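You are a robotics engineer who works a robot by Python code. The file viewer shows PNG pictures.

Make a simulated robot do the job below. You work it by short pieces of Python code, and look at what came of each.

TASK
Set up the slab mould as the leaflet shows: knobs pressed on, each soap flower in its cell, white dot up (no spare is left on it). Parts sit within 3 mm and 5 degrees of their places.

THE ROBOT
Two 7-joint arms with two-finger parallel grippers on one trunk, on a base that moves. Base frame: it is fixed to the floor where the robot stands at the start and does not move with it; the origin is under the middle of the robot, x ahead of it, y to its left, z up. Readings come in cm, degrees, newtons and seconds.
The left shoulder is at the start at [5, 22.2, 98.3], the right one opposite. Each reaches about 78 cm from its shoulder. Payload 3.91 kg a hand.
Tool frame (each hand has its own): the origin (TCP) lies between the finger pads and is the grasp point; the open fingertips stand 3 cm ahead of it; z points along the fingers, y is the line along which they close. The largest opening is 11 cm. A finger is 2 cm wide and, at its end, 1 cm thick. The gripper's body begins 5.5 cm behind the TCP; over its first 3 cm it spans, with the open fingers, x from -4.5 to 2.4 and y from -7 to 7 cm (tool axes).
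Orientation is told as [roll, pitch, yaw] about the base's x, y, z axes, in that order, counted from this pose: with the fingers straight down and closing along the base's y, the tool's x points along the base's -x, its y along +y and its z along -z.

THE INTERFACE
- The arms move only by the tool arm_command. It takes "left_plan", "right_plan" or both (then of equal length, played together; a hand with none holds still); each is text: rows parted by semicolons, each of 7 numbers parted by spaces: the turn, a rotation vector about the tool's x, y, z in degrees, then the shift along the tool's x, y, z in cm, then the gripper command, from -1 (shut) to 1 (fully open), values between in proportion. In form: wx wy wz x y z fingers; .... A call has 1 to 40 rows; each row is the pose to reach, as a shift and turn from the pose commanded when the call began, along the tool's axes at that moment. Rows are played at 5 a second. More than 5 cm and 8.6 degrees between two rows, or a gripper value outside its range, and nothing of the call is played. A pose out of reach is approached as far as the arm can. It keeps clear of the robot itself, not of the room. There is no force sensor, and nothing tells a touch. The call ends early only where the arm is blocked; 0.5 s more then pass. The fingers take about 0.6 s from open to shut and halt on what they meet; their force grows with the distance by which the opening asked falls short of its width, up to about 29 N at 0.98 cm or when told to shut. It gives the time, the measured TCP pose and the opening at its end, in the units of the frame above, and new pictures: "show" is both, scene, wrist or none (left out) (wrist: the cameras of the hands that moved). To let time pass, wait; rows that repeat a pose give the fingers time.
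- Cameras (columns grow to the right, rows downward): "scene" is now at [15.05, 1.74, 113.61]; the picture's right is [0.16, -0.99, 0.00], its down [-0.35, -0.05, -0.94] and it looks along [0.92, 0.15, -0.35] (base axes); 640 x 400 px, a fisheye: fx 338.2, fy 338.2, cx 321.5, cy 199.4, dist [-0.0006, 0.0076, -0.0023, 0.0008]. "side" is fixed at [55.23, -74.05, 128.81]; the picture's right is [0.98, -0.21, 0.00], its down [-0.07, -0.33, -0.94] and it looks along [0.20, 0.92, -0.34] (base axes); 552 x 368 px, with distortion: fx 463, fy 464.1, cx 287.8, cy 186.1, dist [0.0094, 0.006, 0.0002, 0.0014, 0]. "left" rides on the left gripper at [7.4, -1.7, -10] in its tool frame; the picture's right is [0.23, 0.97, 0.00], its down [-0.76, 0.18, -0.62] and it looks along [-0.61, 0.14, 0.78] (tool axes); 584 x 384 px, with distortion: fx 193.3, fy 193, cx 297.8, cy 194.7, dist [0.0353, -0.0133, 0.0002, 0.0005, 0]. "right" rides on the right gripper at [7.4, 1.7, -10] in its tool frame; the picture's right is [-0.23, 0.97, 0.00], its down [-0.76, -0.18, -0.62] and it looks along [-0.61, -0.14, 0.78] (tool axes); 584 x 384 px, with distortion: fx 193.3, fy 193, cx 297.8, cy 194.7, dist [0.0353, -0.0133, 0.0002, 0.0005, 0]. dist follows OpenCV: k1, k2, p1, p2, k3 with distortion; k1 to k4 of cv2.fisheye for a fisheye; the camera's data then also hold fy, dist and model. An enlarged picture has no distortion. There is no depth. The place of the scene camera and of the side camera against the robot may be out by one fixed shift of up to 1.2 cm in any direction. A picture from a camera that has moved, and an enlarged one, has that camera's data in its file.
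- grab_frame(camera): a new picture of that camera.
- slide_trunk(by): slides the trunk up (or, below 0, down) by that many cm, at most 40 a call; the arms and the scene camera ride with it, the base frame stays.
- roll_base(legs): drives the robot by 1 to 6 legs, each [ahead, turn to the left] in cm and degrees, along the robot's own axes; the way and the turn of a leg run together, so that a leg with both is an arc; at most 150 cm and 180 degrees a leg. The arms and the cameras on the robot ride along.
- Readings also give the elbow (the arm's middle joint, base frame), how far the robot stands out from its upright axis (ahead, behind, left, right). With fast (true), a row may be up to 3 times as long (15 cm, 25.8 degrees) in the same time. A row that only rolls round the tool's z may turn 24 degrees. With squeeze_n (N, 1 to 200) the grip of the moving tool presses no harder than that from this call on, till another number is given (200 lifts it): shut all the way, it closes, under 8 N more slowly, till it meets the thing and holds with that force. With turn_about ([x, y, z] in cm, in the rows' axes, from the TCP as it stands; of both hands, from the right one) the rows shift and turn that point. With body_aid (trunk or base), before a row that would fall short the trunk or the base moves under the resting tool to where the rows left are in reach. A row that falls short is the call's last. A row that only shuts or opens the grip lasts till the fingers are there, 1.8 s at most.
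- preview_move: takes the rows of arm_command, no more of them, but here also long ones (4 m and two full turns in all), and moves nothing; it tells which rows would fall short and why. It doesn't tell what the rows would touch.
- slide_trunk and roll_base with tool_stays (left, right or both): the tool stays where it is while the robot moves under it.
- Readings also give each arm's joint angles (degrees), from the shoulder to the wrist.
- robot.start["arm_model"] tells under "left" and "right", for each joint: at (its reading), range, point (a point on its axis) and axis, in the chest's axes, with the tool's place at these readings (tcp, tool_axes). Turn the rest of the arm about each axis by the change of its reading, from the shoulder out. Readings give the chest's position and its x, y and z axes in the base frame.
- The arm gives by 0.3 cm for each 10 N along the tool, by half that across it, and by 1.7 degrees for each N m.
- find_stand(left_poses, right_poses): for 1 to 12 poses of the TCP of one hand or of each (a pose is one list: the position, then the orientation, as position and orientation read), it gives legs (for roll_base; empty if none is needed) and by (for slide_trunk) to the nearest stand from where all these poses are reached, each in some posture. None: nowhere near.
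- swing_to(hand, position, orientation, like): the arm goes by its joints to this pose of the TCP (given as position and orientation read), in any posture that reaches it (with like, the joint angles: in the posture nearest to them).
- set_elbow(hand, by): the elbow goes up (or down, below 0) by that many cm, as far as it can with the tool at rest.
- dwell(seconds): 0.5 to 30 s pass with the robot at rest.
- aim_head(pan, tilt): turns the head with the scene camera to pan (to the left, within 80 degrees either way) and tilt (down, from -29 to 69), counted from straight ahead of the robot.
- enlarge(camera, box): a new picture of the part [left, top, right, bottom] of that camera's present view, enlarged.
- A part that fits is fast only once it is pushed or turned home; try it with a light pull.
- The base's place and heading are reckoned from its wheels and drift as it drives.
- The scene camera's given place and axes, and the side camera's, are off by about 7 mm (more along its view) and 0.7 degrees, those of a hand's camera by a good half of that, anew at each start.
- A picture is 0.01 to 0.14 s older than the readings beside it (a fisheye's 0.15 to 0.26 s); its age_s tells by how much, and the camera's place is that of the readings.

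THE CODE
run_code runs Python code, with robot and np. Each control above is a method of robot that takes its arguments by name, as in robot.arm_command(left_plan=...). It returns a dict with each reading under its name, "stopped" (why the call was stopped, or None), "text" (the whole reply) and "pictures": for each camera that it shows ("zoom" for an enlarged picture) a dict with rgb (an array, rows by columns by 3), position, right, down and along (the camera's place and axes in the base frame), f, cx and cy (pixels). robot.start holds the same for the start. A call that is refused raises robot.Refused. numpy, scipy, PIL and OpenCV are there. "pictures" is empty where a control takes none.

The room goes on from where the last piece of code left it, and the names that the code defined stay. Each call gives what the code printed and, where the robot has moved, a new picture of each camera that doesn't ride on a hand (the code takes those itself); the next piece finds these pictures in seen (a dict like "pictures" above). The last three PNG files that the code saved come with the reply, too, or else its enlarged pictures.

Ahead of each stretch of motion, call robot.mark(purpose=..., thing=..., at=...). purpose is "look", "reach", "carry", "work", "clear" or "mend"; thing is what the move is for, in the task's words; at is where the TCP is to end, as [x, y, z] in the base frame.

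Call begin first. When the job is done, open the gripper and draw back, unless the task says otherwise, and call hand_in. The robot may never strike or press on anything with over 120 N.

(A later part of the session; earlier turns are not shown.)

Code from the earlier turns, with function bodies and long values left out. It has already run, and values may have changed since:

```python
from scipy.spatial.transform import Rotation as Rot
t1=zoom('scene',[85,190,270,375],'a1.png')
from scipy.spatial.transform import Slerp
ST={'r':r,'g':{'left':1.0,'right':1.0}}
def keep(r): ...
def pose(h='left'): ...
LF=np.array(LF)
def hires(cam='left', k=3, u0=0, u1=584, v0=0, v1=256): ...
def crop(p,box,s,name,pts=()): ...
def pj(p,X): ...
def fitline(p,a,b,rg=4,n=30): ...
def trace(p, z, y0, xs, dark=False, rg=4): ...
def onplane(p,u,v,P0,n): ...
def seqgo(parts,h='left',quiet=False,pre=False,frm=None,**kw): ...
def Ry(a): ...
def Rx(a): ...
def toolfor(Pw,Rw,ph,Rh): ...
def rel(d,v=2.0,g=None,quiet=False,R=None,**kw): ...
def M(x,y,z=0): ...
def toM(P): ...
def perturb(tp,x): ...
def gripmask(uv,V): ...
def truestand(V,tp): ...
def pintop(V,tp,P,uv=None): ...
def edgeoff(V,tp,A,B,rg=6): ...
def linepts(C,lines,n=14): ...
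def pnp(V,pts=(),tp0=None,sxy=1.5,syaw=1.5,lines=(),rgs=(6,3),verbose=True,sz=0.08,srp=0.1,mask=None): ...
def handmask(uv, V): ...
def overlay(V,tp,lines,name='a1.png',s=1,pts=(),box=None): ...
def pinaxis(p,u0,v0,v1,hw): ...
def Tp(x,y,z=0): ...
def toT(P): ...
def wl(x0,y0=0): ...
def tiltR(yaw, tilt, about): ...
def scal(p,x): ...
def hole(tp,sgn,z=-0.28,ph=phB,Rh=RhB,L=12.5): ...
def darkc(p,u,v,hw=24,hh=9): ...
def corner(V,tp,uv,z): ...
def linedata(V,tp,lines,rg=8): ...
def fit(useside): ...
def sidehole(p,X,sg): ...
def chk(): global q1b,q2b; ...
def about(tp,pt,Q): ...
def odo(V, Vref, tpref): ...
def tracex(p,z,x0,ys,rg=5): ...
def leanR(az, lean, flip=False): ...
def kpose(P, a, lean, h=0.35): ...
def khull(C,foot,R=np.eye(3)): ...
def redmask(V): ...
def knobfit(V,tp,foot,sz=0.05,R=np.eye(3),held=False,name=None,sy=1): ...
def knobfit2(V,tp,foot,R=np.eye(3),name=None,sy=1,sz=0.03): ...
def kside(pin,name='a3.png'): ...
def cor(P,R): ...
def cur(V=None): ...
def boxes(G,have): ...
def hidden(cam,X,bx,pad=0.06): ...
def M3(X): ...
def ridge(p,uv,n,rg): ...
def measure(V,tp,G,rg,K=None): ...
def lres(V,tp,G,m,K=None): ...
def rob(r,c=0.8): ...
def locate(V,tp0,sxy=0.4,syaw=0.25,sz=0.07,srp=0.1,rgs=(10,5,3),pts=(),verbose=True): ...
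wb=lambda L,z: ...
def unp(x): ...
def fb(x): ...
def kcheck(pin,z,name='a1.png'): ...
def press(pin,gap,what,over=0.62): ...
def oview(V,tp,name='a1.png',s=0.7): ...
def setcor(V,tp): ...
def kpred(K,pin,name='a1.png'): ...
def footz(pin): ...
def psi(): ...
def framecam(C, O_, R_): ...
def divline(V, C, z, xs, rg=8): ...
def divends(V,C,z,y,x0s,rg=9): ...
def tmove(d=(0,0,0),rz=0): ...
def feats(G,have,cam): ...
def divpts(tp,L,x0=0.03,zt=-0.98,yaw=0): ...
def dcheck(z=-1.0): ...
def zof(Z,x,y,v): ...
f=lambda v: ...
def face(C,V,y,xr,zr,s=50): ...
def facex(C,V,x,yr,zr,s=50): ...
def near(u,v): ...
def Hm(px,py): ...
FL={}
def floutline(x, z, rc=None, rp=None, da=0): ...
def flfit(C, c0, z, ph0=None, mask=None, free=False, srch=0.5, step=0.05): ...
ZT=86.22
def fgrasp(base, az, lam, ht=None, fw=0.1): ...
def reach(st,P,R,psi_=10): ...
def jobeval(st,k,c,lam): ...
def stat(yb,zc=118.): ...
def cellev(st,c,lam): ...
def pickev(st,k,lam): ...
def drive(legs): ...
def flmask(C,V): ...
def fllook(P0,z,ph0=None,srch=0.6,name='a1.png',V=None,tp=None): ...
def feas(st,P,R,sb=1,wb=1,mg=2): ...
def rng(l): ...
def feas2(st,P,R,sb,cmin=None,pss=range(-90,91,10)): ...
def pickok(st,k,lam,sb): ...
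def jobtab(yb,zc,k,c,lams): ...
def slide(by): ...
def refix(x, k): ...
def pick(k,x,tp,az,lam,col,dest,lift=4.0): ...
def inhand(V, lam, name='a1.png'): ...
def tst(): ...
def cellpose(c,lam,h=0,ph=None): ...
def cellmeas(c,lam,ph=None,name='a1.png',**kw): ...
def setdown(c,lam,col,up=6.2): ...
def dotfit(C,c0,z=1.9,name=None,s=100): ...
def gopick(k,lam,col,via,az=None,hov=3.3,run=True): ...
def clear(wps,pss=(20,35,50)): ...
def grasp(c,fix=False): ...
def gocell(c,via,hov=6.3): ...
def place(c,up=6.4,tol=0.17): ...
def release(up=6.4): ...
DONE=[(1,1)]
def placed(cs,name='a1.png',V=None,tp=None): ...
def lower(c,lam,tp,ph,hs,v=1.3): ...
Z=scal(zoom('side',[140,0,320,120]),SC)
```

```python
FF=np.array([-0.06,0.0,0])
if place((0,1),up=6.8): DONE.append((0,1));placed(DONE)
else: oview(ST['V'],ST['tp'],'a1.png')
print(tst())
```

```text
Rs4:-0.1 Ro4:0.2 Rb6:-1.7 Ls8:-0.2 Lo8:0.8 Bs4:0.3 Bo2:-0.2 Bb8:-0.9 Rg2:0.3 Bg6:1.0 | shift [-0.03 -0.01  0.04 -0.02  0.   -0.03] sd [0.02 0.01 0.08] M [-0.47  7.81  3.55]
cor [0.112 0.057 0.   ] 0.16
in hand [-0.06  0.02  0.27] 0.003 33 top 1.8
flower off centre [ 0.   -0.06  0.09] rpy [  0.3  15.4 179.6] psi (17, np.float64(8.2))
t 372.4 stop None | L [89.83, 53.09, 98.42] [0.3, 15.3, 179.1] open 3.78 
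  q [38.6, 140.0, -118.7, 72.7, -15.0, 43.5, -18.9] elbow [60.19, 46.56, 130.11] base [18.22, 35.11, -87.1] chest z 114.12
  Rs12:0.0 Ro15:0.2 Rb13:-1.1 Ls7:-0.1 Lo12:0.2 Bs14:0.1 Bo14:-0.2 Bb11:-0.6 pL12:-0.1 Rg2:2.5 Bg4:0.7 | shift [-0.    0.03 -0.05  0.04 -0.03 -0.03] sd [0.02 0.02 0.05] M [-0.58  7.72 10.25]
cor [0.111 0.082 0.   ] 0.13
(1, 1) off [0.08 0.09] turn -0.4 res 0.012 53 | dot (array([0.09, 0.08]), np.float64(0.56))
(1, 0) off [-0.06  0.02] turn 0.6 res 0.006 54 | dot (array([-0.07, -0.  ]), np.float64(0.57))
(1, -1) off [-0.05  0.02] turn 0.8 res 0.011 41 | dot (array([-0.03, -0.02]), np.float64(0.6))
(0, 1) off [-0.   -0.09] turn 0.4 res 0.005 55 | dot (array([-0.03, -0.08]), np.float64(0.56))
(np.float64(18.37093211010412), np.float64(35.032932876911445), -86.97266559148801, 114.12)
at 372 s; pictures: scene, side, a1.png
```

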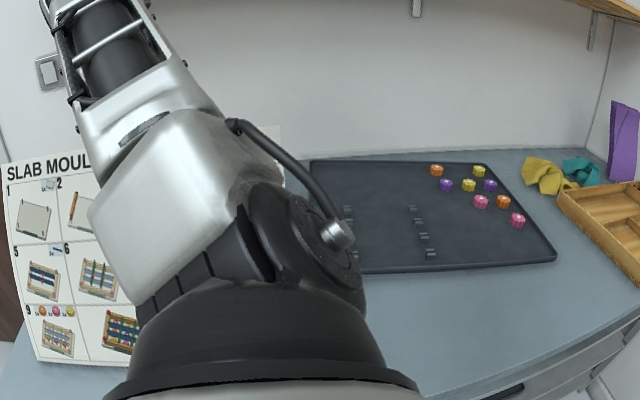

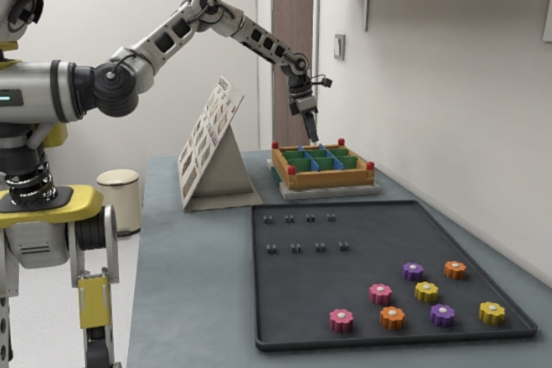

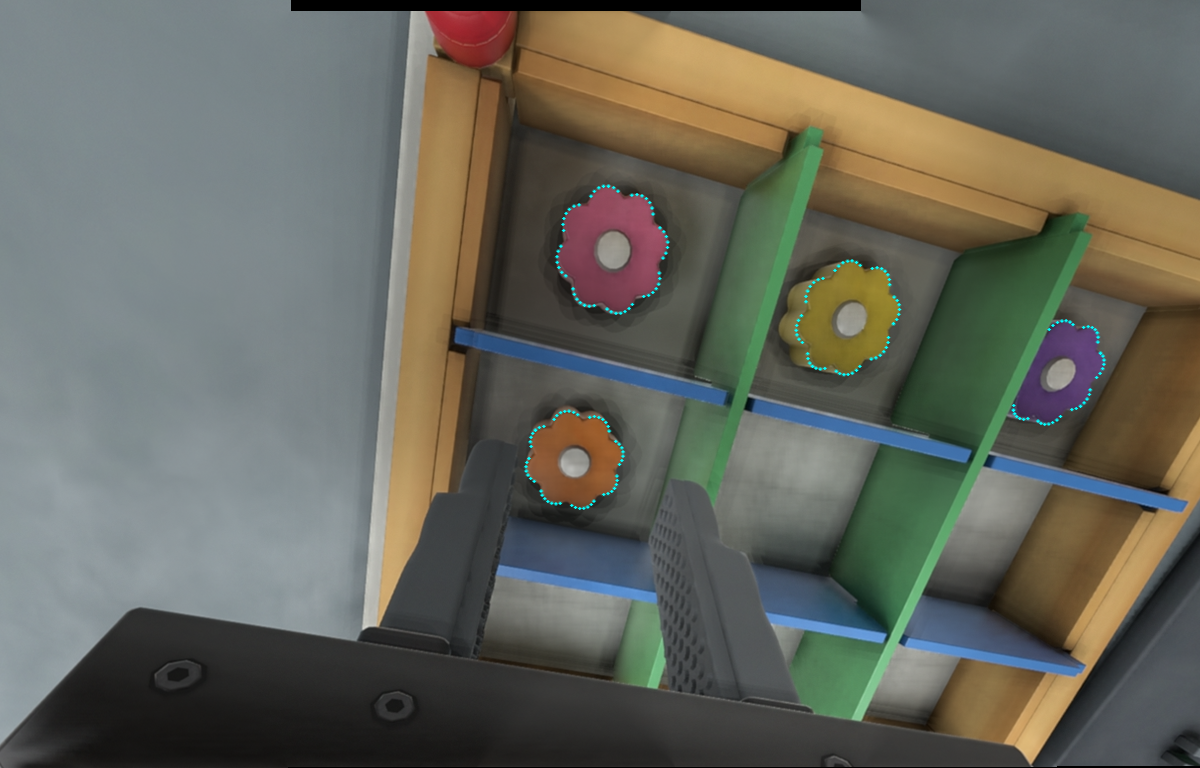

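```python
def row(yb,zc,k,c,lams,y2=None,z2=None):
    st=stat(yb,zc);st2=stat(y2 or yb,z2 or zc);o=[]
    for l in lams:
        x=FL[k]['x'];D,az=pickev(st,k,l);a=feas(st,*fgrasp([x[0],x[1]+0.3,ZT],az,l));P,R=cellpose(c,l)
        o.append('%d: pick %s D%.1f c'%(l,rng(a),D)+'/'.join('%.1f'%reach(st2,P,R,ps)[1] for ps in (0,15,30)))
    print('  ',k,c,' | '.join(o))
for yb in (21,22.5,24):
    print('y',yb)
    row(yb,114,(3,1),(0,0),(6,10,14));row(yb,114,(2,2),(0,-1),(0,5,10));row(yb,114,(2,3),(-1,-1),(6,9,12));row(yb,114,(1,3),(-1,0),(0,4))
    for y2,z2 in ((36,114),(36,119)): row(yb,114,(3,2),(-1,1),(10,13,16),y2,z2)
```

```text
y 21
   (3, 1) (0, 0) 6: pick -15..60 D55.4 c7.6/6.9/5.8 | 10: pick -20..70 D54.0 c8.1/7.3/6.1 | 14: pick -25..75 D52.6 c8.2/7.3/6.0
   (2, 2) (0, -1) 0: pick -15..60 D53.6 c9.6/8.9/7.7 | 5: pick -20..70 D51.9 c10.1/9.3/8.0 | 10: pick -15..75 D50.1 c10.0/9.2/7.9
   (2, 3) (-1, -1) 6: pick 5..35 D54.9 c8.9/8.1/6.8 | 9: pick -10..50 D53.8 c8.3/7.5/6.4 | 12: pick -10..55 D52.7 c7.7/6.9/5.9
   (1, 3) (-1, 0) 0: pick 5..60 D51.2 c8.4/7.5/6.2 | 4: pick 5..65 D49.8 c8.1/7.2/6.0
   (3, 2) (-1, 1) 10: pick - D56.5 c8.4/7.5/6.3 | 13: pick -5..50 D55.5 c7.7/7.0/5.8 | 16: pick -15..60 D54.4 c7.1/6.3/5.2
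   (3, 2) (-1, 1) 10: pick - D56.5 c9.3/8.5/7.3 | 13: pick -5..50 D55.5 c8.6/7.8/6.8 | 16: pick -15..60 D54.4 c7.9/7.1/6.1
y 22.5
   (3, 1) (0, 0) 6: pick 0..45 D56.2 c8.3/7.5/6.4 | 10: pick -15..60 D54.8 c8.6/7.7/6.5 | 14: pick -25..70 D53.4 c8.6/7.7/6.4
   (2, 2) (0, -1) 0: pick -10..50 D54.5 c10.0/9.3/8.1 | 5: pick -20..65 D52.8 c10.4/9.6/8.3 | 10: pick -15..70 D51.1 c10.2/9.4/8.1
   (2, 3) (-1, -1) 6: pick - D56.0 c9.0/8.2/7.0 | 9: pick 5..30 D54.9 c8.4/7.6/6.5 | 12: pick -10..45 D53.8 c7.8/7.0/6.0
   (1, 3) (-1, 0) 0: pick 5..50 D52.4 c8.7/7.8/6.5 | 4: pick 5..60 D51.0 c8.4/7.5/6.2
   (3, 2) (-1, 1) 10: pick - D57.4 c8.4/7.5/6.3 | 13: pick - D56.3 c7.7/7.0/5.8 | 16: pick -5..45 D55.3 c7.1/6.3/5.2
   (3, 2) (-1, 1) 10: pick - D57.4 c9.3/8.5/7.3 | 13: pick - D56.3 c8.6/7.8/6.8 | 16: pick -5..45 D55.3 c7.9/7.1/6.1
y 24
   (3, 1) (0, 0) 6: pick - D57.0 c8.8/8.0/6.8 | 10: pick -5..50 D55.6 c9.0/8.2/6.9 | 14: pick -15..60 D54.2 c8.9/8.0/6.7
   (2, 2) (0, -1) 0: pick 10..30 D55.5 c10.3/9.6/8.3 | 5: pick -15..55 D53.8 c10.6/9.8/8.5 | 10: pick -15..65 D52.0 c10.4/9.6/8.4
   (2, 3) (-1, -1) 6: pick - D57.0 c9.1/8.3/7.2 | 9: pick - D56.0 c8.5/7.8/6.7 | 12: pick 10..25 D54.9 c7.9/7.2/6.1
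   (1, 3) (-1, 0) 0: pick 5..40 D53.5 c9.0/8.1/6.8 | 4: pick 5..50 D52.1 c8.7/7.8/6.5
   (3, 2) (-1, 1) 10: pick - D58.3 c8.4/7.5/6.3 | 13: pick - D57.2 c7.7/7.0/5.8 | 16: pick - D56.2 c7.1/6.3/5.2
   (3, 2) (-1, 1) 10: pick - D58.3 c9.3/8.5/7.3 | 13: pick - D57.2 c8.6/7.8/6.8 | 16: pick - D56.2 c7.9/7.1/6.1
at 372 s; pictures: none, as the robot has not moved
```

```python
x=FL[(3,1)]['x']
robot.mark(purpose='reach',thing='purple soap flower',at=fgrasp([x[0],x[1],ZT],x[2],10)[0].round(1).tolist())
drive([[13.5,-1.0]]);print(psi())
V=hires();V.update(have='RLBF1234',box=None,open=ST['r']['left_opening'])
tp=locate(V,cur(V),sxy=.6,syaw=.5,rgs=(16,8,4,3));setcor(V,tp);ST['cmd']=tp;print(tst())
placed(DONE,V=V,tp=tp)
for l in (7,10): gopick((3,1),l,'purple',[(91,22,98.0),(91.5,4,95.8)],run=False);print([(ps,round(reach(tst(),*cellpose((0,0),l),ps)[1],1)) for ps in (0,10,20,30)])
```

```text
t 374.0 stop None | L [90.54, 38.32, 98.35] [0.3, 15.2, 178.0] open 3.78 
  q [38.6, 139.9, -118.7, 72.7, -15.0, 43.5, -18.9] elbow [61.11, 32.35, 130.38] base [18.65, 21.35, -87.9] chest z 114.05
(18, np.float64(12.1))
  Rs6:0.1 Ro8:-0.3 Rb8:-0.4 Ls13:-0.2 Lo15:0.2 Lb13:1.3 Bs9:0.2 Bo7:0.1 Bb10:-0.5 Fs1:-2.0 Fo1:-1.2 Rg3:1.0 Lg3:-1.0 Bg3:1.1 | shift [ 0.09  0.1  -0.04  0.01 -0.09  0.05] sd [0.02 0.02 0.07] M [ 0.54 -7.04 10.24]
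cor [0.233 0.183 0.   ] 0.18
(np.float64(18.935560171090657), np.float64(21.310922433869706), -87.72331956445774, 114.05)
(1, 1) off [0.09 0.  ] turn -0.4 res 0.006 56 | dot (array([ 0.07, -0.  ]), np.float64(0.56))
(1, 0) off [-0.05 -0.1 ] turn 0.8 res 0.006 51 | dot (array([-0.08, -0.08]), np.float64(0.56))
(1, -1) off [-0.04 -0.06] turn -0.1 res 0.015 56 | dot (array([-0.02, -0.08]), np.float64(0.58))
(0, 1) off [-0.04 -0.17] turn 0.7 res 0.004 56 | dot (array([-0.05, -0.16]), np.float64(0.55))
az -16.6 grasp psi -15..60 D 55.3
every row is in reach
[(0, np.float64(7.7)), (10, np.float64(7.3)), (20, np.float64(6.7)), (30, np.float64(5.9))]
az -16.6 grasp psi -20..65 D 54.2
every row is in reach
[(0, np.float64(8.0)), (10, np.float64(7.6)), (20, np.float64(6.9)), (30, np.float64(6.1))]
at 374 s; pictures: scene, side, a1.png
```

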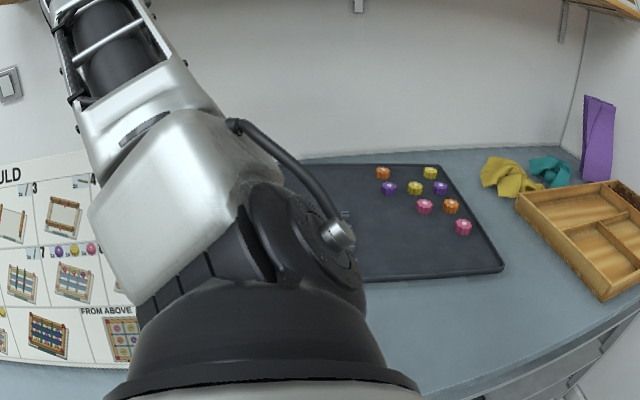

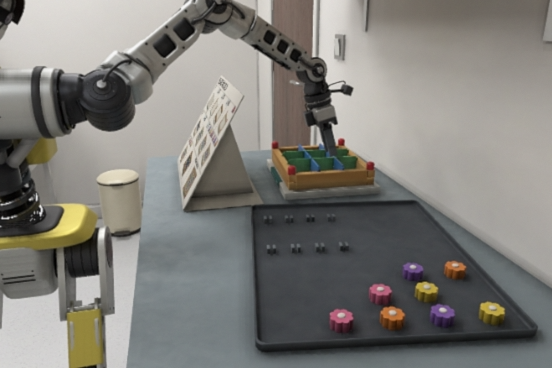

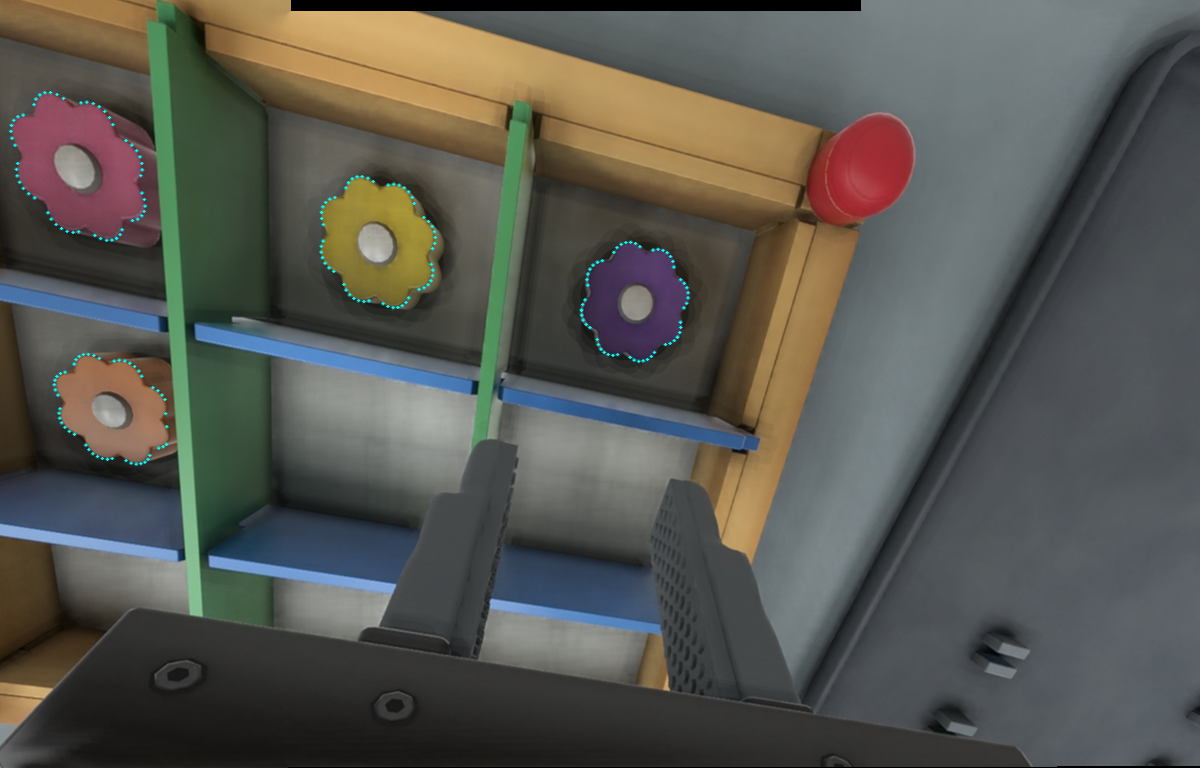

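```python
gopick((3,1),12,'purple',[(91,24,98.0),(91.4,5,95.8)])
```

```text
az -16.6 grasp psi -25..70 D 53.5
every row is in reach
t 378.0 stop None | L [91.2, -9.88, 92.99] [0.2, 12.3, 163.7] open 4.75 
  q [-41.6, 124.8, -29.7, 58.1, -19.2, 47.0, 22.6] elbow [66.43, 5.63, 124.82] base [18.51, 21.33, -88.2] chest z 114.05
(11, np.float64(22.9))
[ 92.14  -9.75 -16.48] 0.007 56 expected [ 92.02  -9.82 -16.56] tool [91.62 -9.7  92.9 ] cmd [91.66 -9.71 92.93]
at 378 s; pictures: scene, side, a1.png
```

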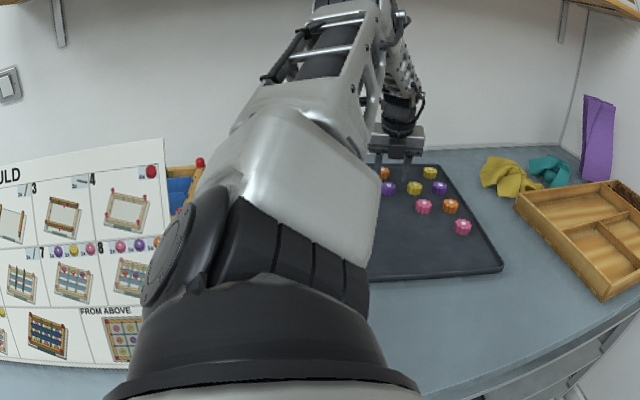

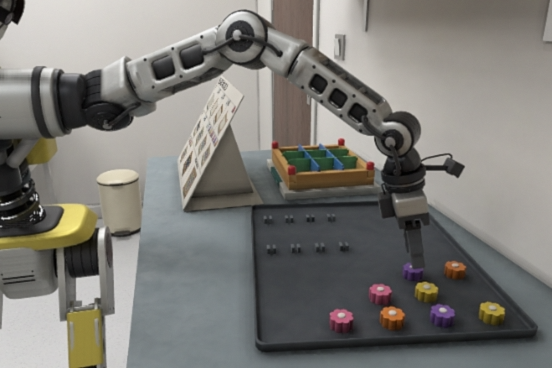

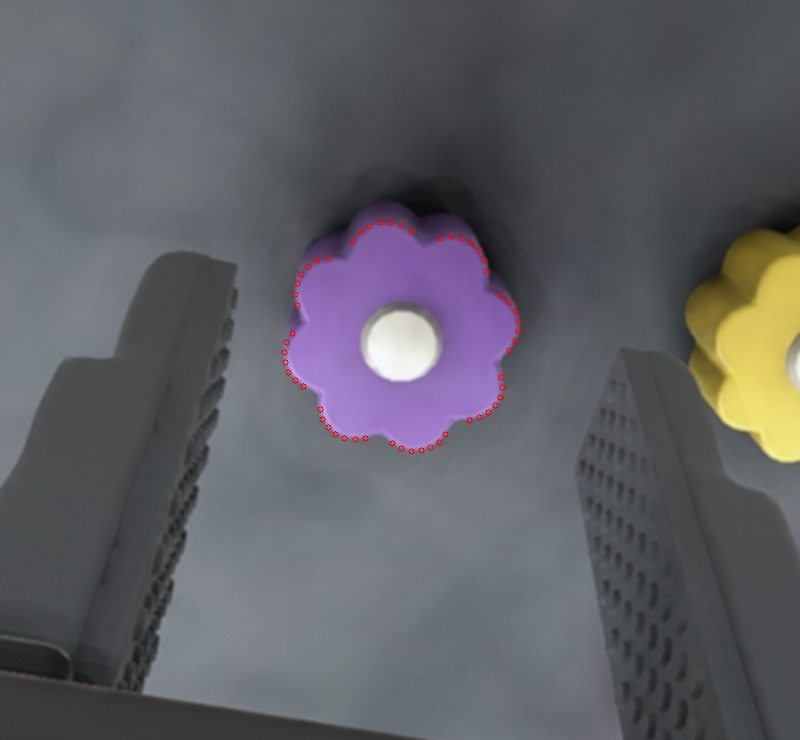

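```python
if grasp((0,0)): gocell((0,0),[(91.3,1,96.6),(90.2,27,99.6)])
```

```text
grip 3.24 z 89.73 wanted 89.63 stop None (12, np.float64(22.4))
in hand [-0.17 -0.02 -0.36] 0.008 31 top 1.73
[(20, np.float64(10.5)), (35, np.float64(9.3)), (50, np.float64(7.9))]
every row is in reach
t 384.3 stop None | L [90.14, 45.28, 97.96] [0.0, 11.9, 179.1] open 3.24 
  q [50.4, 139.0, -126.9, 57.4, -18.2, 54.7, -24.5] elbow [61.29, 34.91, 126.48] base [18.51, 21.33, -88.2] chest z 114.03
  Rs12:-0.0 Ro14:-0.2 Rb11:-0.9 Ls11:-0.2 Lo13:0.2 Lb12:0.7 Bs9:0.2 Bo8:-0.0 Bb15:-0.5 Fb7:-0.2 Rg6:0.7 Lg5:-0.4 Bg4:1.6 | shift [-0.1   0.1   0.08 -0.   -0.04 -0.01] sd [0.01 0.02 0.05] M [-0.16  0.02  9.84]
cor [0.114 0.285 0.   ] 0.16
in hand [-0.16 -0.    0.04] 0.004 33 top 1.73
flower off centre [0.06 0.01 6.33] rpy [ -0.   12.  179.2] psi (21, np.float64(10.3))
clearance at the bottom 6.7
at 384 s; pictures: scene, side, a1.png
```

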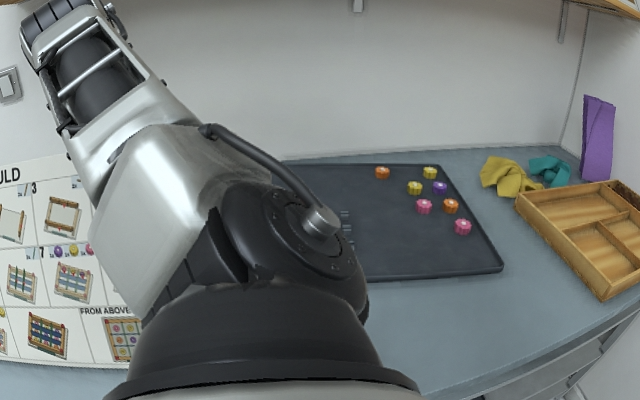

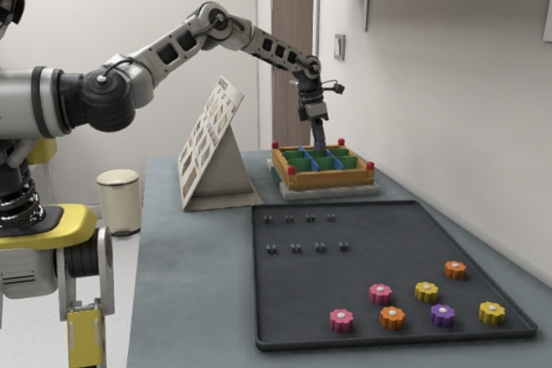

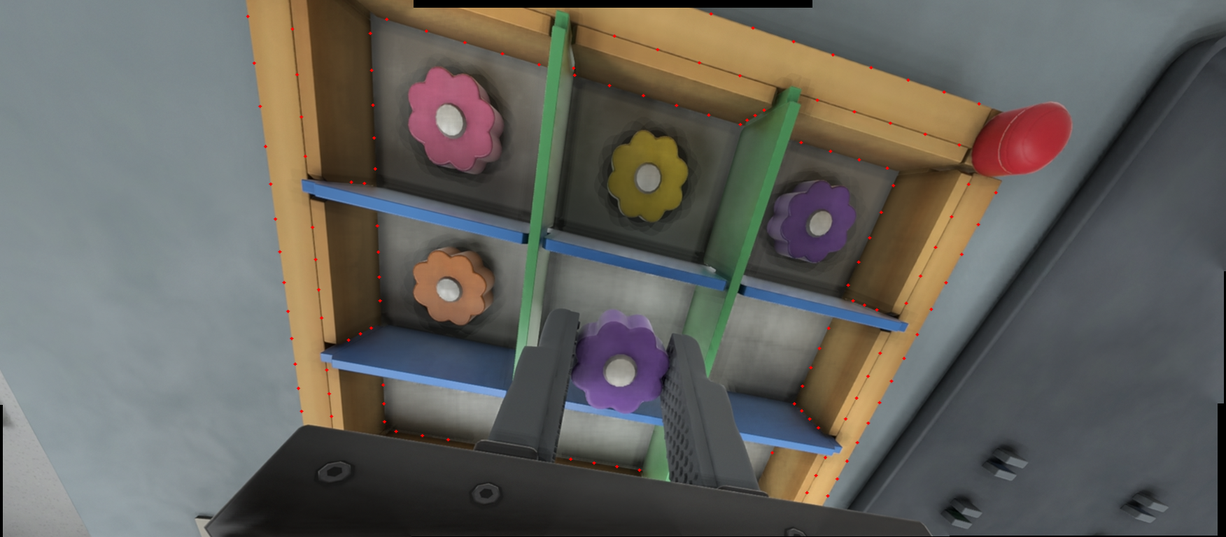

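```python
FF=np.array([-0.03,0.0,0])
ok=place((0,0))
if ok: DONE.append((0,0));placed(DONE)
else: oview(ST['V'],ST['tp'],'a1.png')
if ok:
    for l in (4,8): gopick((2,2),l,'pink',[(89,26,98.0),(86,2,95.8)],run=False);print([(ps,round(reach(tst(),*cellpose((0,-1),l),ps)[1],1)) for ps in (0,10,20,30,40)])
```

```text
Rs9:0.1 Ro11:0.0 Rb10:-1.7 Ls8:-0.2 Lo12:0.1 Lb7:1.4 Bs5:0.2 Bb8:-0.8 Rg5:0.3 Lg4:-0.5 | shift [-0.   -0.16  0.07  0.01 -0.05 -0.02] sd [0.01 0.02 0.05] M [-0.3  -0.05  3.45]
cor [0.109 0.126 0.   ] 0.15
in hand [-0.17  0.   -0.19] 0.005 32 top 1.73
flower off centre [-0.08 -0.04 -0.06] rpy [ -0.1  12.  179.2] psi (22, np.float64(6.7))
t 388.3 stop None | L [89.85, 45.19, 98.0] [0.0, 11.9, 179.1] open 3.73 
  q [50.2, 139.3, -126.7, 57.9, -18.5, 54.4, -24.3] elbow [61.16, 35.31, 126.78] base [18.51, 21.33, -88.2] chest z 114.02
  Rs12:-0.0 Ro14:-0.2 Rb10:-0.9 Ls11:-0.2 Lo13:0.2 Lb13:0.8 Bs9:0.1 Bo7:-0.1 Bb15:-0.6 Fb6:-0.3 Rg3:-0.1 Lg5:-0.5 Bg6:0.8 | shift [ 0.12  0.05  0.08 -0.02 -0.05  0.07] sd [0.01 0.02 0.05] M [-0.26 -0.03  9.85]
cor [0.228 0.175 0.   ] 0.22
(1, 1) off [0.1  0.05] turn -0.4 res 0.005 56 | dot (array([0.08, 0.03]), np.float64(0.56))
(1, 0) off [-0.05 -0.04] turn 0.3 res 0.009 56 | dot (array([-0.06, -0.03]), np.float64(0.56))
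(1, -1) off [-0.04 -0.03] turn -0.2 res 0.007 54 | dot (array([-0.02, -0.04]), np.float64(0.59))
(0, 1) off [-0.03 -0.13] turn 0.7 res 0.005 56 | dot (array([-0.03, -0.14]), np.float64(0.55))
(0, 0) off [ 0.02 -0.02] turn -0.1 res 0.005 56 | dot (array([-0.01, -0.01]), np.float64(0.57))
az -51.6 grasp psi -25..65 D 52.4
every row is in reach
[(0, np.float64(9.8)), (10, np.float64(9.3)), (20, np.float64(8.7)), (30, np.float64(7.8)), (40, np.float64(6.6))]
az -51.6 grasp psi -20..70 D 51.0
every row is in reach
[(0, np.float64(9.9)), (10, np.float64(9.4)), (20, np.float64(8.7)), (30, np.float64(7.8)), (40, np.float64(6.7))]
at 388 s; pictures: scene, side, a1.png
```

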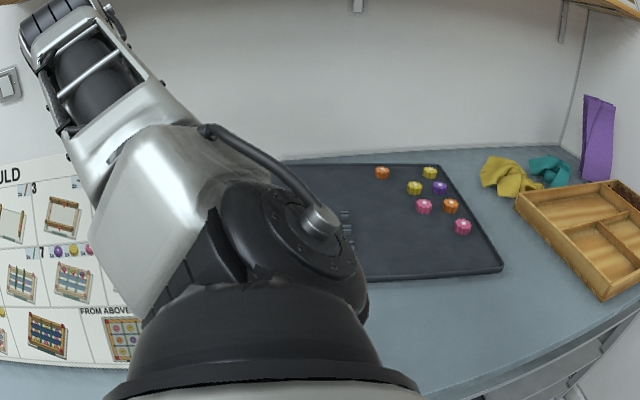

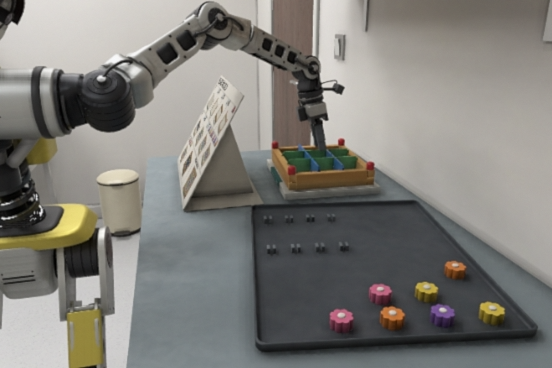

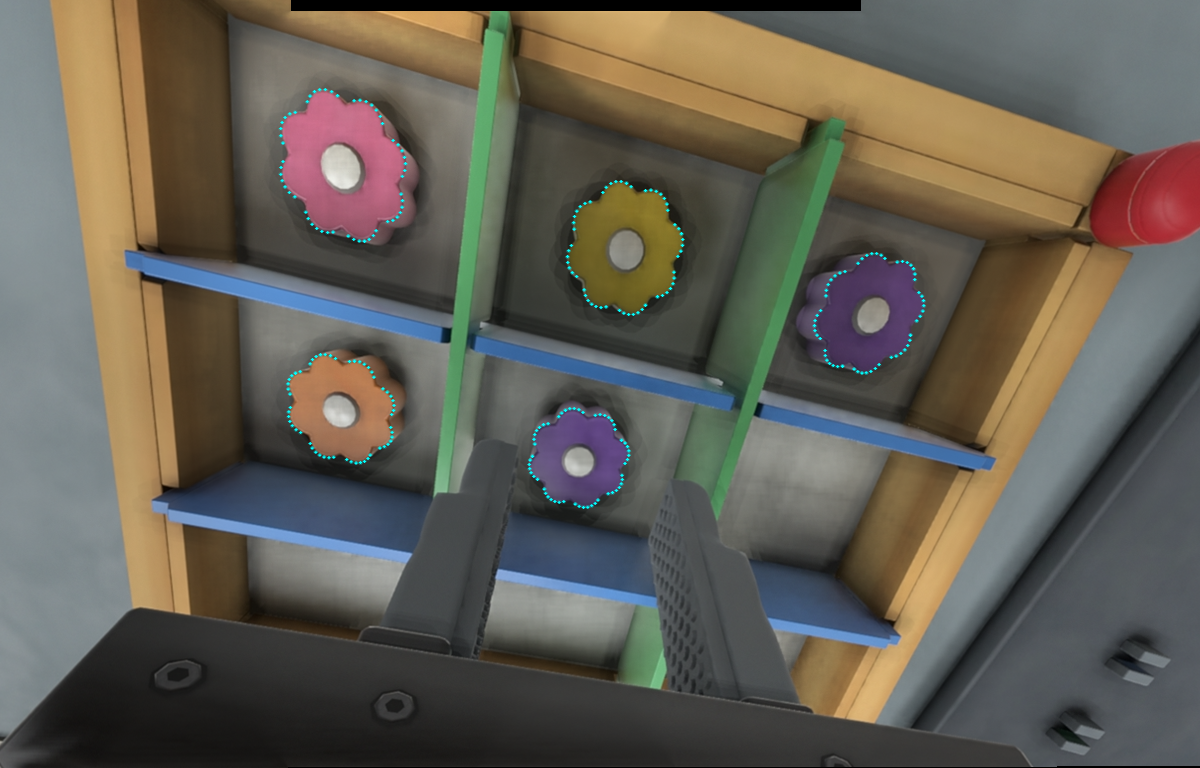

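```python
x=FL[(2,2)]['x'];f_=feas(tst(),*fgrasp([x[0],x[1],ZT],x[2],10));print(rng(f_))
az=x[2] if f_ and min(f_)<=5 and max(f_)>=45 else None
gopick((2,2),10,'pink',[(89,26,98.0),(86,2,95.8)],az=az)
```

```text
-15..70
az -6.6 grasp psi -15..70 D 50.7
every row is in reach
t 392.2 stop None | L [83.37, -15.43, 92.95] [0.0, 10.3, 173.4] open 4.77 
  q [-44.7, 136.0, -25.3, 68.7, -19.6, 45.4, 45.0] elbow [62.61, 1.84, 127.4] base [18.51, 21.33, -88.2] chest z 114.03
(8, np.float64(25.7))
[ 84.08 -15.14  -6.65] 0.008 56 expected [ 83.86 -15.2   -6.56] tool [ 83.83 -15.31  92.99] cmd [ 83.57 -15.17  92.92]
at 392 s; pictures: scene, side, a1.png
```

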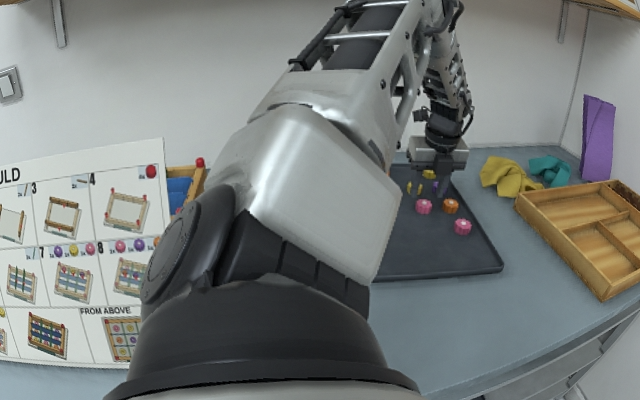

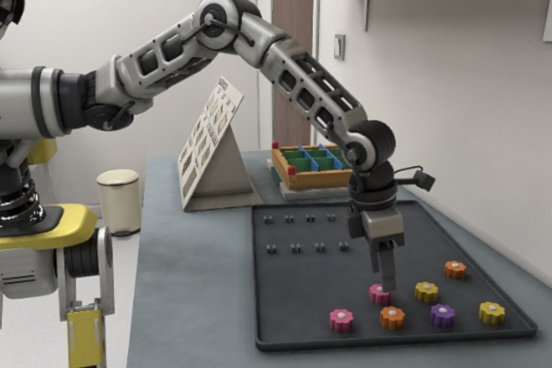

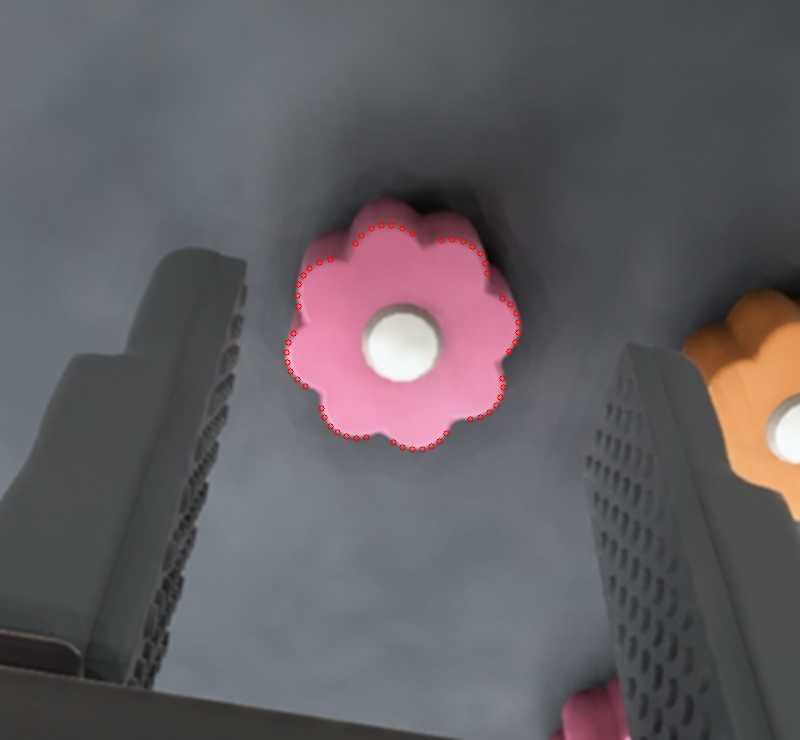

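```python
if grasp((0,-1)): gocell((0,-1),[(85.3,-3,96.4),(89.2,24,99.3)])
```

```text
grip 3.28 z 89.71 wanted 89.62 stop None (9, np.float64(25.2))
in hand [-0.01 -0.01 -0.37] 0.005 32 top 1.74
[(20, np.float64(12.1)), (35, np.float64(10.9)), (50, np.float64(9.2))]
every row is in reach
t 398.0 stop None | L [89.67, 37.74, 97.81] [0.1, 10.1, 179.4] open 3.24 
  q [42.2, 140.1, -115.7, 71.6, -25.3, 50.0, -10.3] elbow [60.76, 33.0, 129.53] base [18.51, 21.33, -88.2] chest z 114.03
  Rs7:0.1 Ro9:-0.5 Rb8:-0.8 Ls11:-0.1 Lo10:0.2 Lb10:1.1 Bs4:0.3 Bo1:0.1 Bb8:-0.1 Fs3:-0.6 Fo2:-0.1 Fb11:-0.9 Rg3:1.2 Lg5:-2.1 Bg3:0.7 Fg1:-0.4 | shift [-0.09  0.09 -0.02  0.   -0.06 -0.12] sd [0.02 0.02 0.06] M [-0.42 -7.63  9.69]
cor [0.168 0.269 0.   ] 0.1
in hand [ 0.   -0.   -0.08] 0.004 32 top 1.74
flower off centre [-0.11  0.24  6.2 ] rpy [  0.1  10.1 179.5] psi (24, np.float64(11.7))
clearance at the bottom 8.3
at 398 s; pictures: scene, side, a1.png
```

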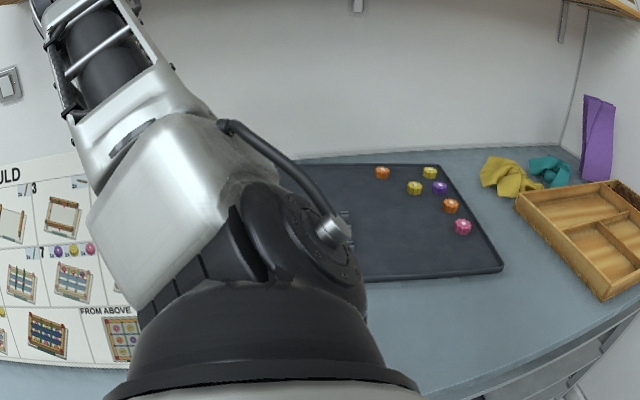

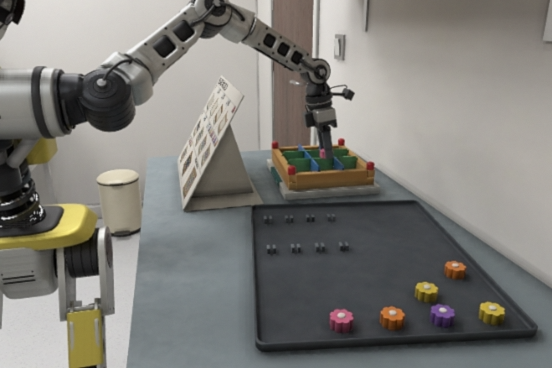

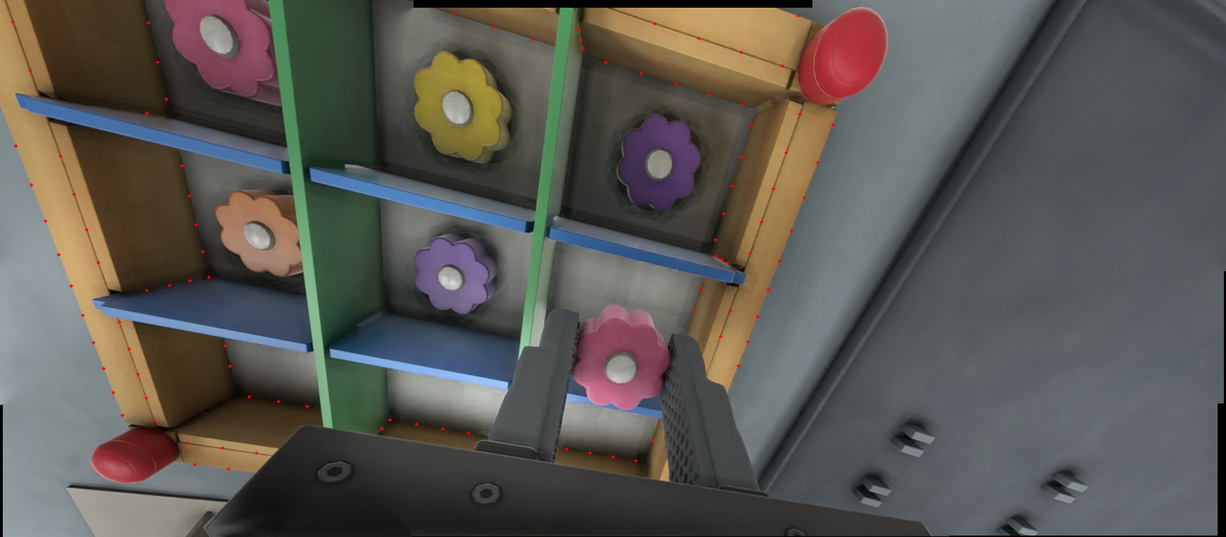

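```python
FF=np.array([-0.06,0.06,0])
ok=place((0,-1))
if ok: DONE.append((0,-1));placed(DONE)
else: oview(ST['V'],ST['tp'],'a1.png')
if ok:
    for k,c,ls in (((2,3),(-1,-1),(6,8,10,12)),((1,3),(-1,0),(0,3,6))):
        x=FL[k]['x']
        for l in ls: print(k,l,[(round(az),rng(feas(tst(),*fgrasp([x[0],x[1],ZT],az,l)))) for az in (x[2],x[2]-45)],[(ps,round(reach(tst(),*cellpose(c,l),ps)[1],1)) for ps in (0,10,20,30)])
```

```text
Rs7:0.2 Ro9:-0.7 Rb6:-0.6 Lb2:3.3 Bb4:0.0 Fb1:2.7 Rg3:-0.0 Lg1:-0.3 | shift [ 0.08 -0.07  0.07  0.01  0.01 -0.03] sd [0.02 0.02 0.09] M [-0.28 -8.03  3.5 ]
cor [0.253 0.203 0.   ] 0.06
in hand [ 0.   -0.   -0.16] 0.004 33 top 1.74
flower off centre [ 0.02 -0.16  0.01] rpy [  0.   10.1 179.6] psi (22, np.float64(8.5))
t 402.2 stop None | L [89.74, 37.14, 98.02] [0.0, 10.2, 179.4] open 3.76 
  q [41.2, 139.9, -115.2, 71.8, -24.8, 49.8, -10.0] elbow [61.16, 32.68, 129.65] base [18.51, 21.33, -88.2] chest z 114.03
  Rs7:-0.0 Ro8:-0.4 Rb10:-0.8 Ls11:-0.1 Lo10:0.2 Lb9:1.1 Bs5:0.3 Bo1:-0.2 Bb8:0.1 Fs3:-0.6 Fo3:-0.2 Fb9:-0.5 Rg3:1.5 Lg5:-1.4 Bg3:1.8 Fg1:-0.5 | shift [-0.04  0.03  0.    0.01 -0.06 -0.01] sd [0.02 0.02 0.06] M [-0.3  -8.1   9.89]
cor [0.212 0.234 0.   ] 0.05
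(1, 1) off [ 0.18 -0.03] turn -0.4 res 0.01 27 | dot (array([ 0.13, -0.03]), np.float64(0.58))
(1, 0) off [-0.02 -0.14] turn 0.4 res 0.005 54 | dot (array([-0.05, -0.11]), np.float64(0.56))
(1, -1) off [-0.02 -0.12] turn -0.0 res 0.01 56 | dot (array([-0.02, -0.12]), np.float64(0.58))
(0, 1) off [ 0.   -0.18] turn 0.5 res 0.004 44 | dot (array([-0.01, -0.18]), np.float64(0.55))
(0, 0) off [-0.01 -0.08] turn -0.1 res 0.005 56 | dot (array([-0.01, -0.08]), np.float64(0.57))
(0, -1) off [ 0.08 -0.12] turn -0.1 res 0.004 54 | dot (array([ 0.04, -0.11]), np.float64(0.55))
(2, 3) 6 [(0, '-'), (-45, '-')] [(0, np.float64(8.8)), (10, np.float64(8.2)), (20, np.float64(7.6)), (30, np.float64(6.8))]
(2, 3) 8 [(0, '-'), (-45, '0..40')] [(0, np.float64(8.4)), (10, np.float64(7.9)), (20, np.float64(7.2)), (30, np.float64(6.5))]
(2, 3) 10 [(0, '15..20'), (-45, '-10..50')] [(0, np.float64(8.0)), (10, np.float64(7.6)), (20, np.float64(6.9)), (30, np.float64(6.1))]
(2, 3) 12 [(0, '5..35'), (-45, '-15..55')] [(0, np.float64(7.6)), (10, np.float64(7.2)), (20, np.float64(6.5)), (30, np.float64(5.8))]
(1, 3) 0 [(-12, '0..55'), (-57, '0..55')] [(0, np.float64(8.2)), (10, np.float64(7.6)), (20, np.float64(6.9)), (30, np.float64(6.1))]
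(1, 3) 3 [(-12, '5..60'), (-57, '0..60')] [(0, np.float64(8.1)), (10, np.float64(7.5)), (20, np.float64(6.8)), (30, np.float64(6.0))]
(1, 3) 6 [(-12, '5..60'), (-57, '5..65')] [(0, np.float64(7.8)), (10, np.float64(7.3)), (20, np.float64(6.6)), (30, np.float64(5.7))]
at 402 s; pictures: scene, side, a1.png
```

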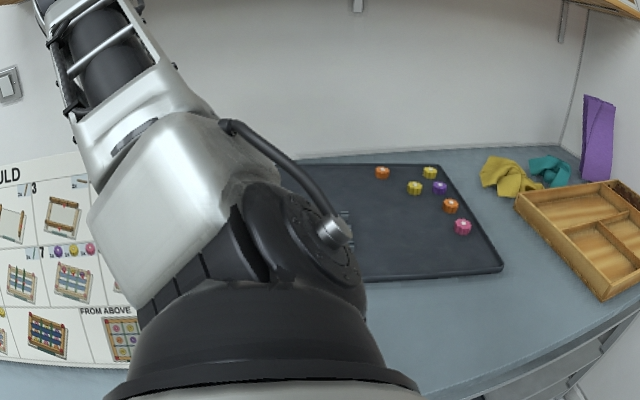

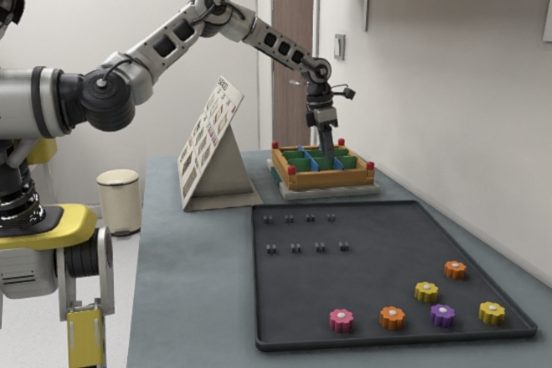

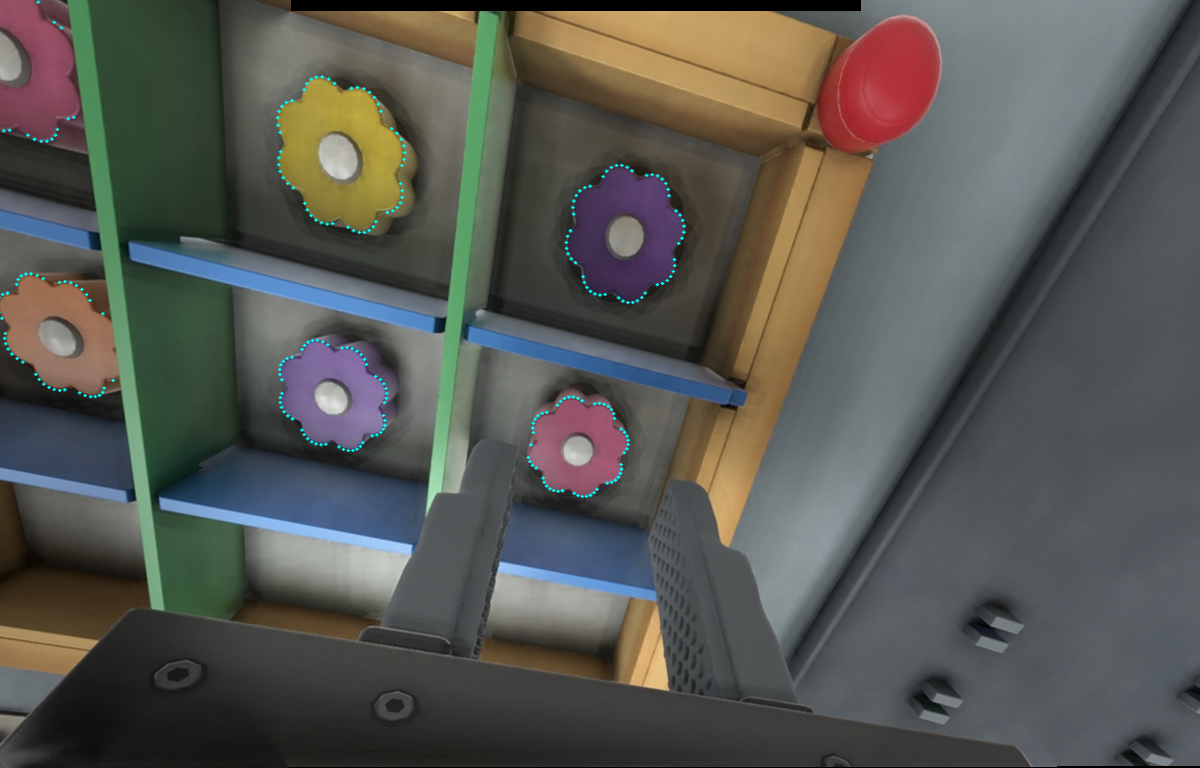

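```python
for k in FL: FL[k]['x'][:2]+=[0.15,0.05]
x=FL[(1,3)]['x']
gopick((1,3),2,'pink',[(88.5,25,97.9),(80.5,-3,95.6)],az=x[2])
```

```text
az -11.6 grasp psi 0..60 D 51.1
every row is in reach
t 406.4 stop None | L [75.57, -20.71, 92.91] [0.1, 1.5, 168.0] open 4.77 
  q [-47.7, 135.5, -8.7, 68.0, -26.8, 54.6, 50.8] elbow [62.69, 1.0, 126.54] base [18.51, 21.33, -88.2] chest z 114.09
(21, np.float64(25.7))
[ 75.62 -20.45 -11.85] 0.006 56 expected [ 75.86 -20.53 -11.6 ] tool [ 75.75 -20.46  92.92] cmd [ 75.88 -20.54  92.82]
at 406 s; pictures: scene, side, a1.png
```

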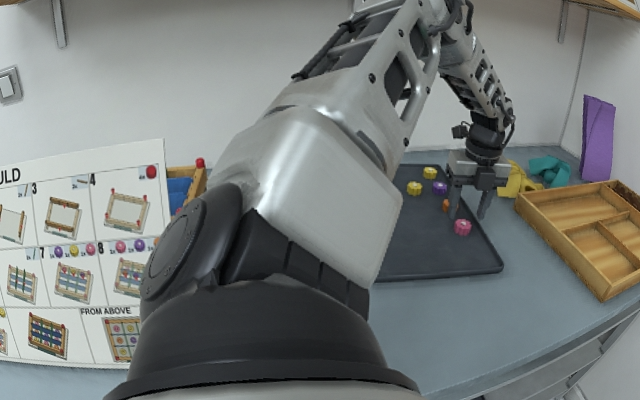

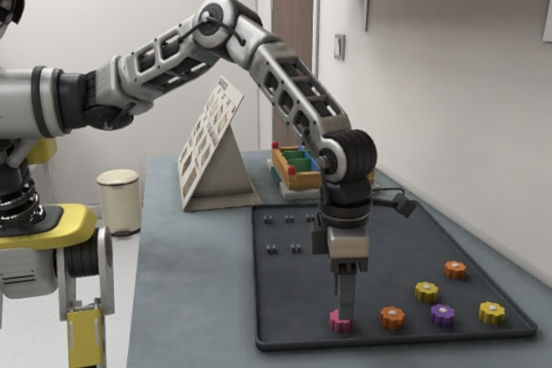

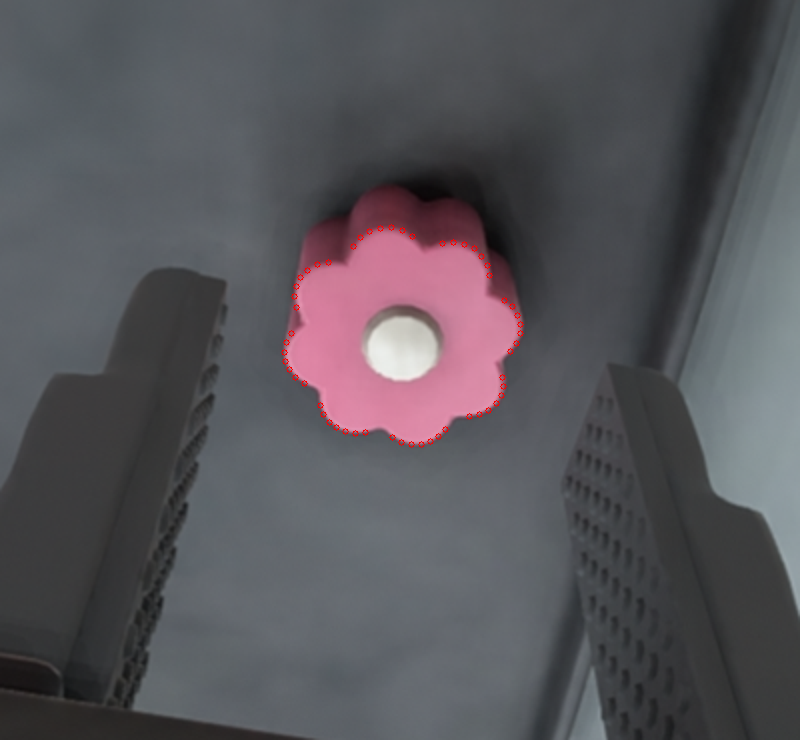

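```python
def gocell(c,via,hov=6.3):
    k,x,tp,az,lam,col=ST['pk'];P0,R0=ST['cmd'];Pc,Rc=cellpose(c,lam,hov,ST['ph'])
    sl=Slerp([0,1],Rot.from_matrix(np.array([R0,Rc])))
    back=(np.array(via[-1])-Pc);back[2]=0;back/=np.linalg.norm(back)
    wps=[(P0+[0,0,3.0],R0,-1)]+[(np.array(p,float),sl((i+1)/(len(via)+0.5)).as_matrix(),-1) for i,p in enumerate(via)]+[(Pc+2.5*back+[0,0,0.7],Rc,-1),(Pc,Rc,-1)]
    cl=clear(wps,(psi()[0]+18,));print(cl);pr=seqgo([('m',wps,3.8),('m',[(*cellpose(c,lam,0,ST['ph']),None)],1.5)],frm=ST['cmd'],pre=True);print(pr)
    if 'every' not in pr or cl[0][1]<7.5: return
    robot.mark(purpose='carry',thing=col+' soap flower',at=cellpose(c,lam,0,ST['ph'])[0].round(1).tolist())
    seqgo([('m',wps,3.8)],frm=ST['cmd'])
    tp,ph=cellmeas(c,lam)
    print('clearance at the bottom',round(reach(tst(),*cellpose(c,lam,0,ph),psi()[0])[1],1))
if grasp((-1,0)): gocell((-1,0),[(79.0,-8,96.3),(85.0,26,99.6)])
```

```text
grip 3.24 z 89.7 wanted 89.52 stop None (19, np.float64(25.7))
in hand [ 0.02 -0.   -0.02] 0.004 33 top 1.65
[(37, np.float64(9.5))]
every row is in reach
t 412.9 stop None | L [83.88, 45.55, 97.85] [0.3, 1.7, 179.0] open 0.0 
  q [50.9, 146.2, -122.9, 66.7, -30.1, 61.8, -18.7] elbow [58.34, 36.57, 128.18] base [18.51, 21.33, -88.2] chest z 114.07
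  Rs11:-0.0 Ro14:-0.2 Rb11:-1.1 Ls8:-0.1 Lo8:0.4 Lb7:1.0 Fs11:-0.3 Fo12:-0.1 Fb10:0.2 Rg6:-1.3 Lg3:1.5 Fg3:0.4 | shift [ 0.06 -0.04  0.08 -0.02 -0.02  0.01] sd [0.02 0.02 0.07] M [-6.24  0.18  9.71]
cor [0.259 0.189 0.   ] 0.06
code150:16: RuntimeWarning: Mean of empty slice.
  uv=pj(C,X[ok][None]+D[:,None]);v=map_coordinates(gm,[uv[...,1],uv[...,0]],order=1).mean(1)
numpy/_core/_methods.py:136: RuntimeWarning: invalid value encountered in divide
  ret = um.true_divide(
Traceback (most recent call last):
  File "code189", line 10, in gocell
    tp,ph=cellmeas(c,lam)
          ~~~~~~~~^^^^^^^
  File "code164", line 5, in cellmeas
    ph,phs=inhand(V,lam,None);F=toM(tp[0]+tp[1]@ph)
           ~~~~~~^^^^^^^^^^^^
  File "code160", line 17, in inhand
    x,e,n=flfit(C,np.zeros(3),zt,0,flmask(C,V),srch=0.4)
          ~~~~~^^^^^^^^^^^^^^^^^^^^^^^^^^^^^^^^^^^^^^^^^
  File "code150", line 20, in flfit
    X,b=floutline(x,z,x[3],x[4]);uv=pj(C,X);t=pj(C,floutline(x,z,x[3],x[4],0.1)[0])-uv;t/=np.linalg.norm(t,axis=1)[:,None];n=np.c_[t[:,1],-t[:,0]]
                      ~^^^
IndexError: index 3 is out of bounds for axis 0 with size 3
at 413 s; pictures: scene, side, 1482_zoom.png, 1483_zoom.png, 1484_zoom.png
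```

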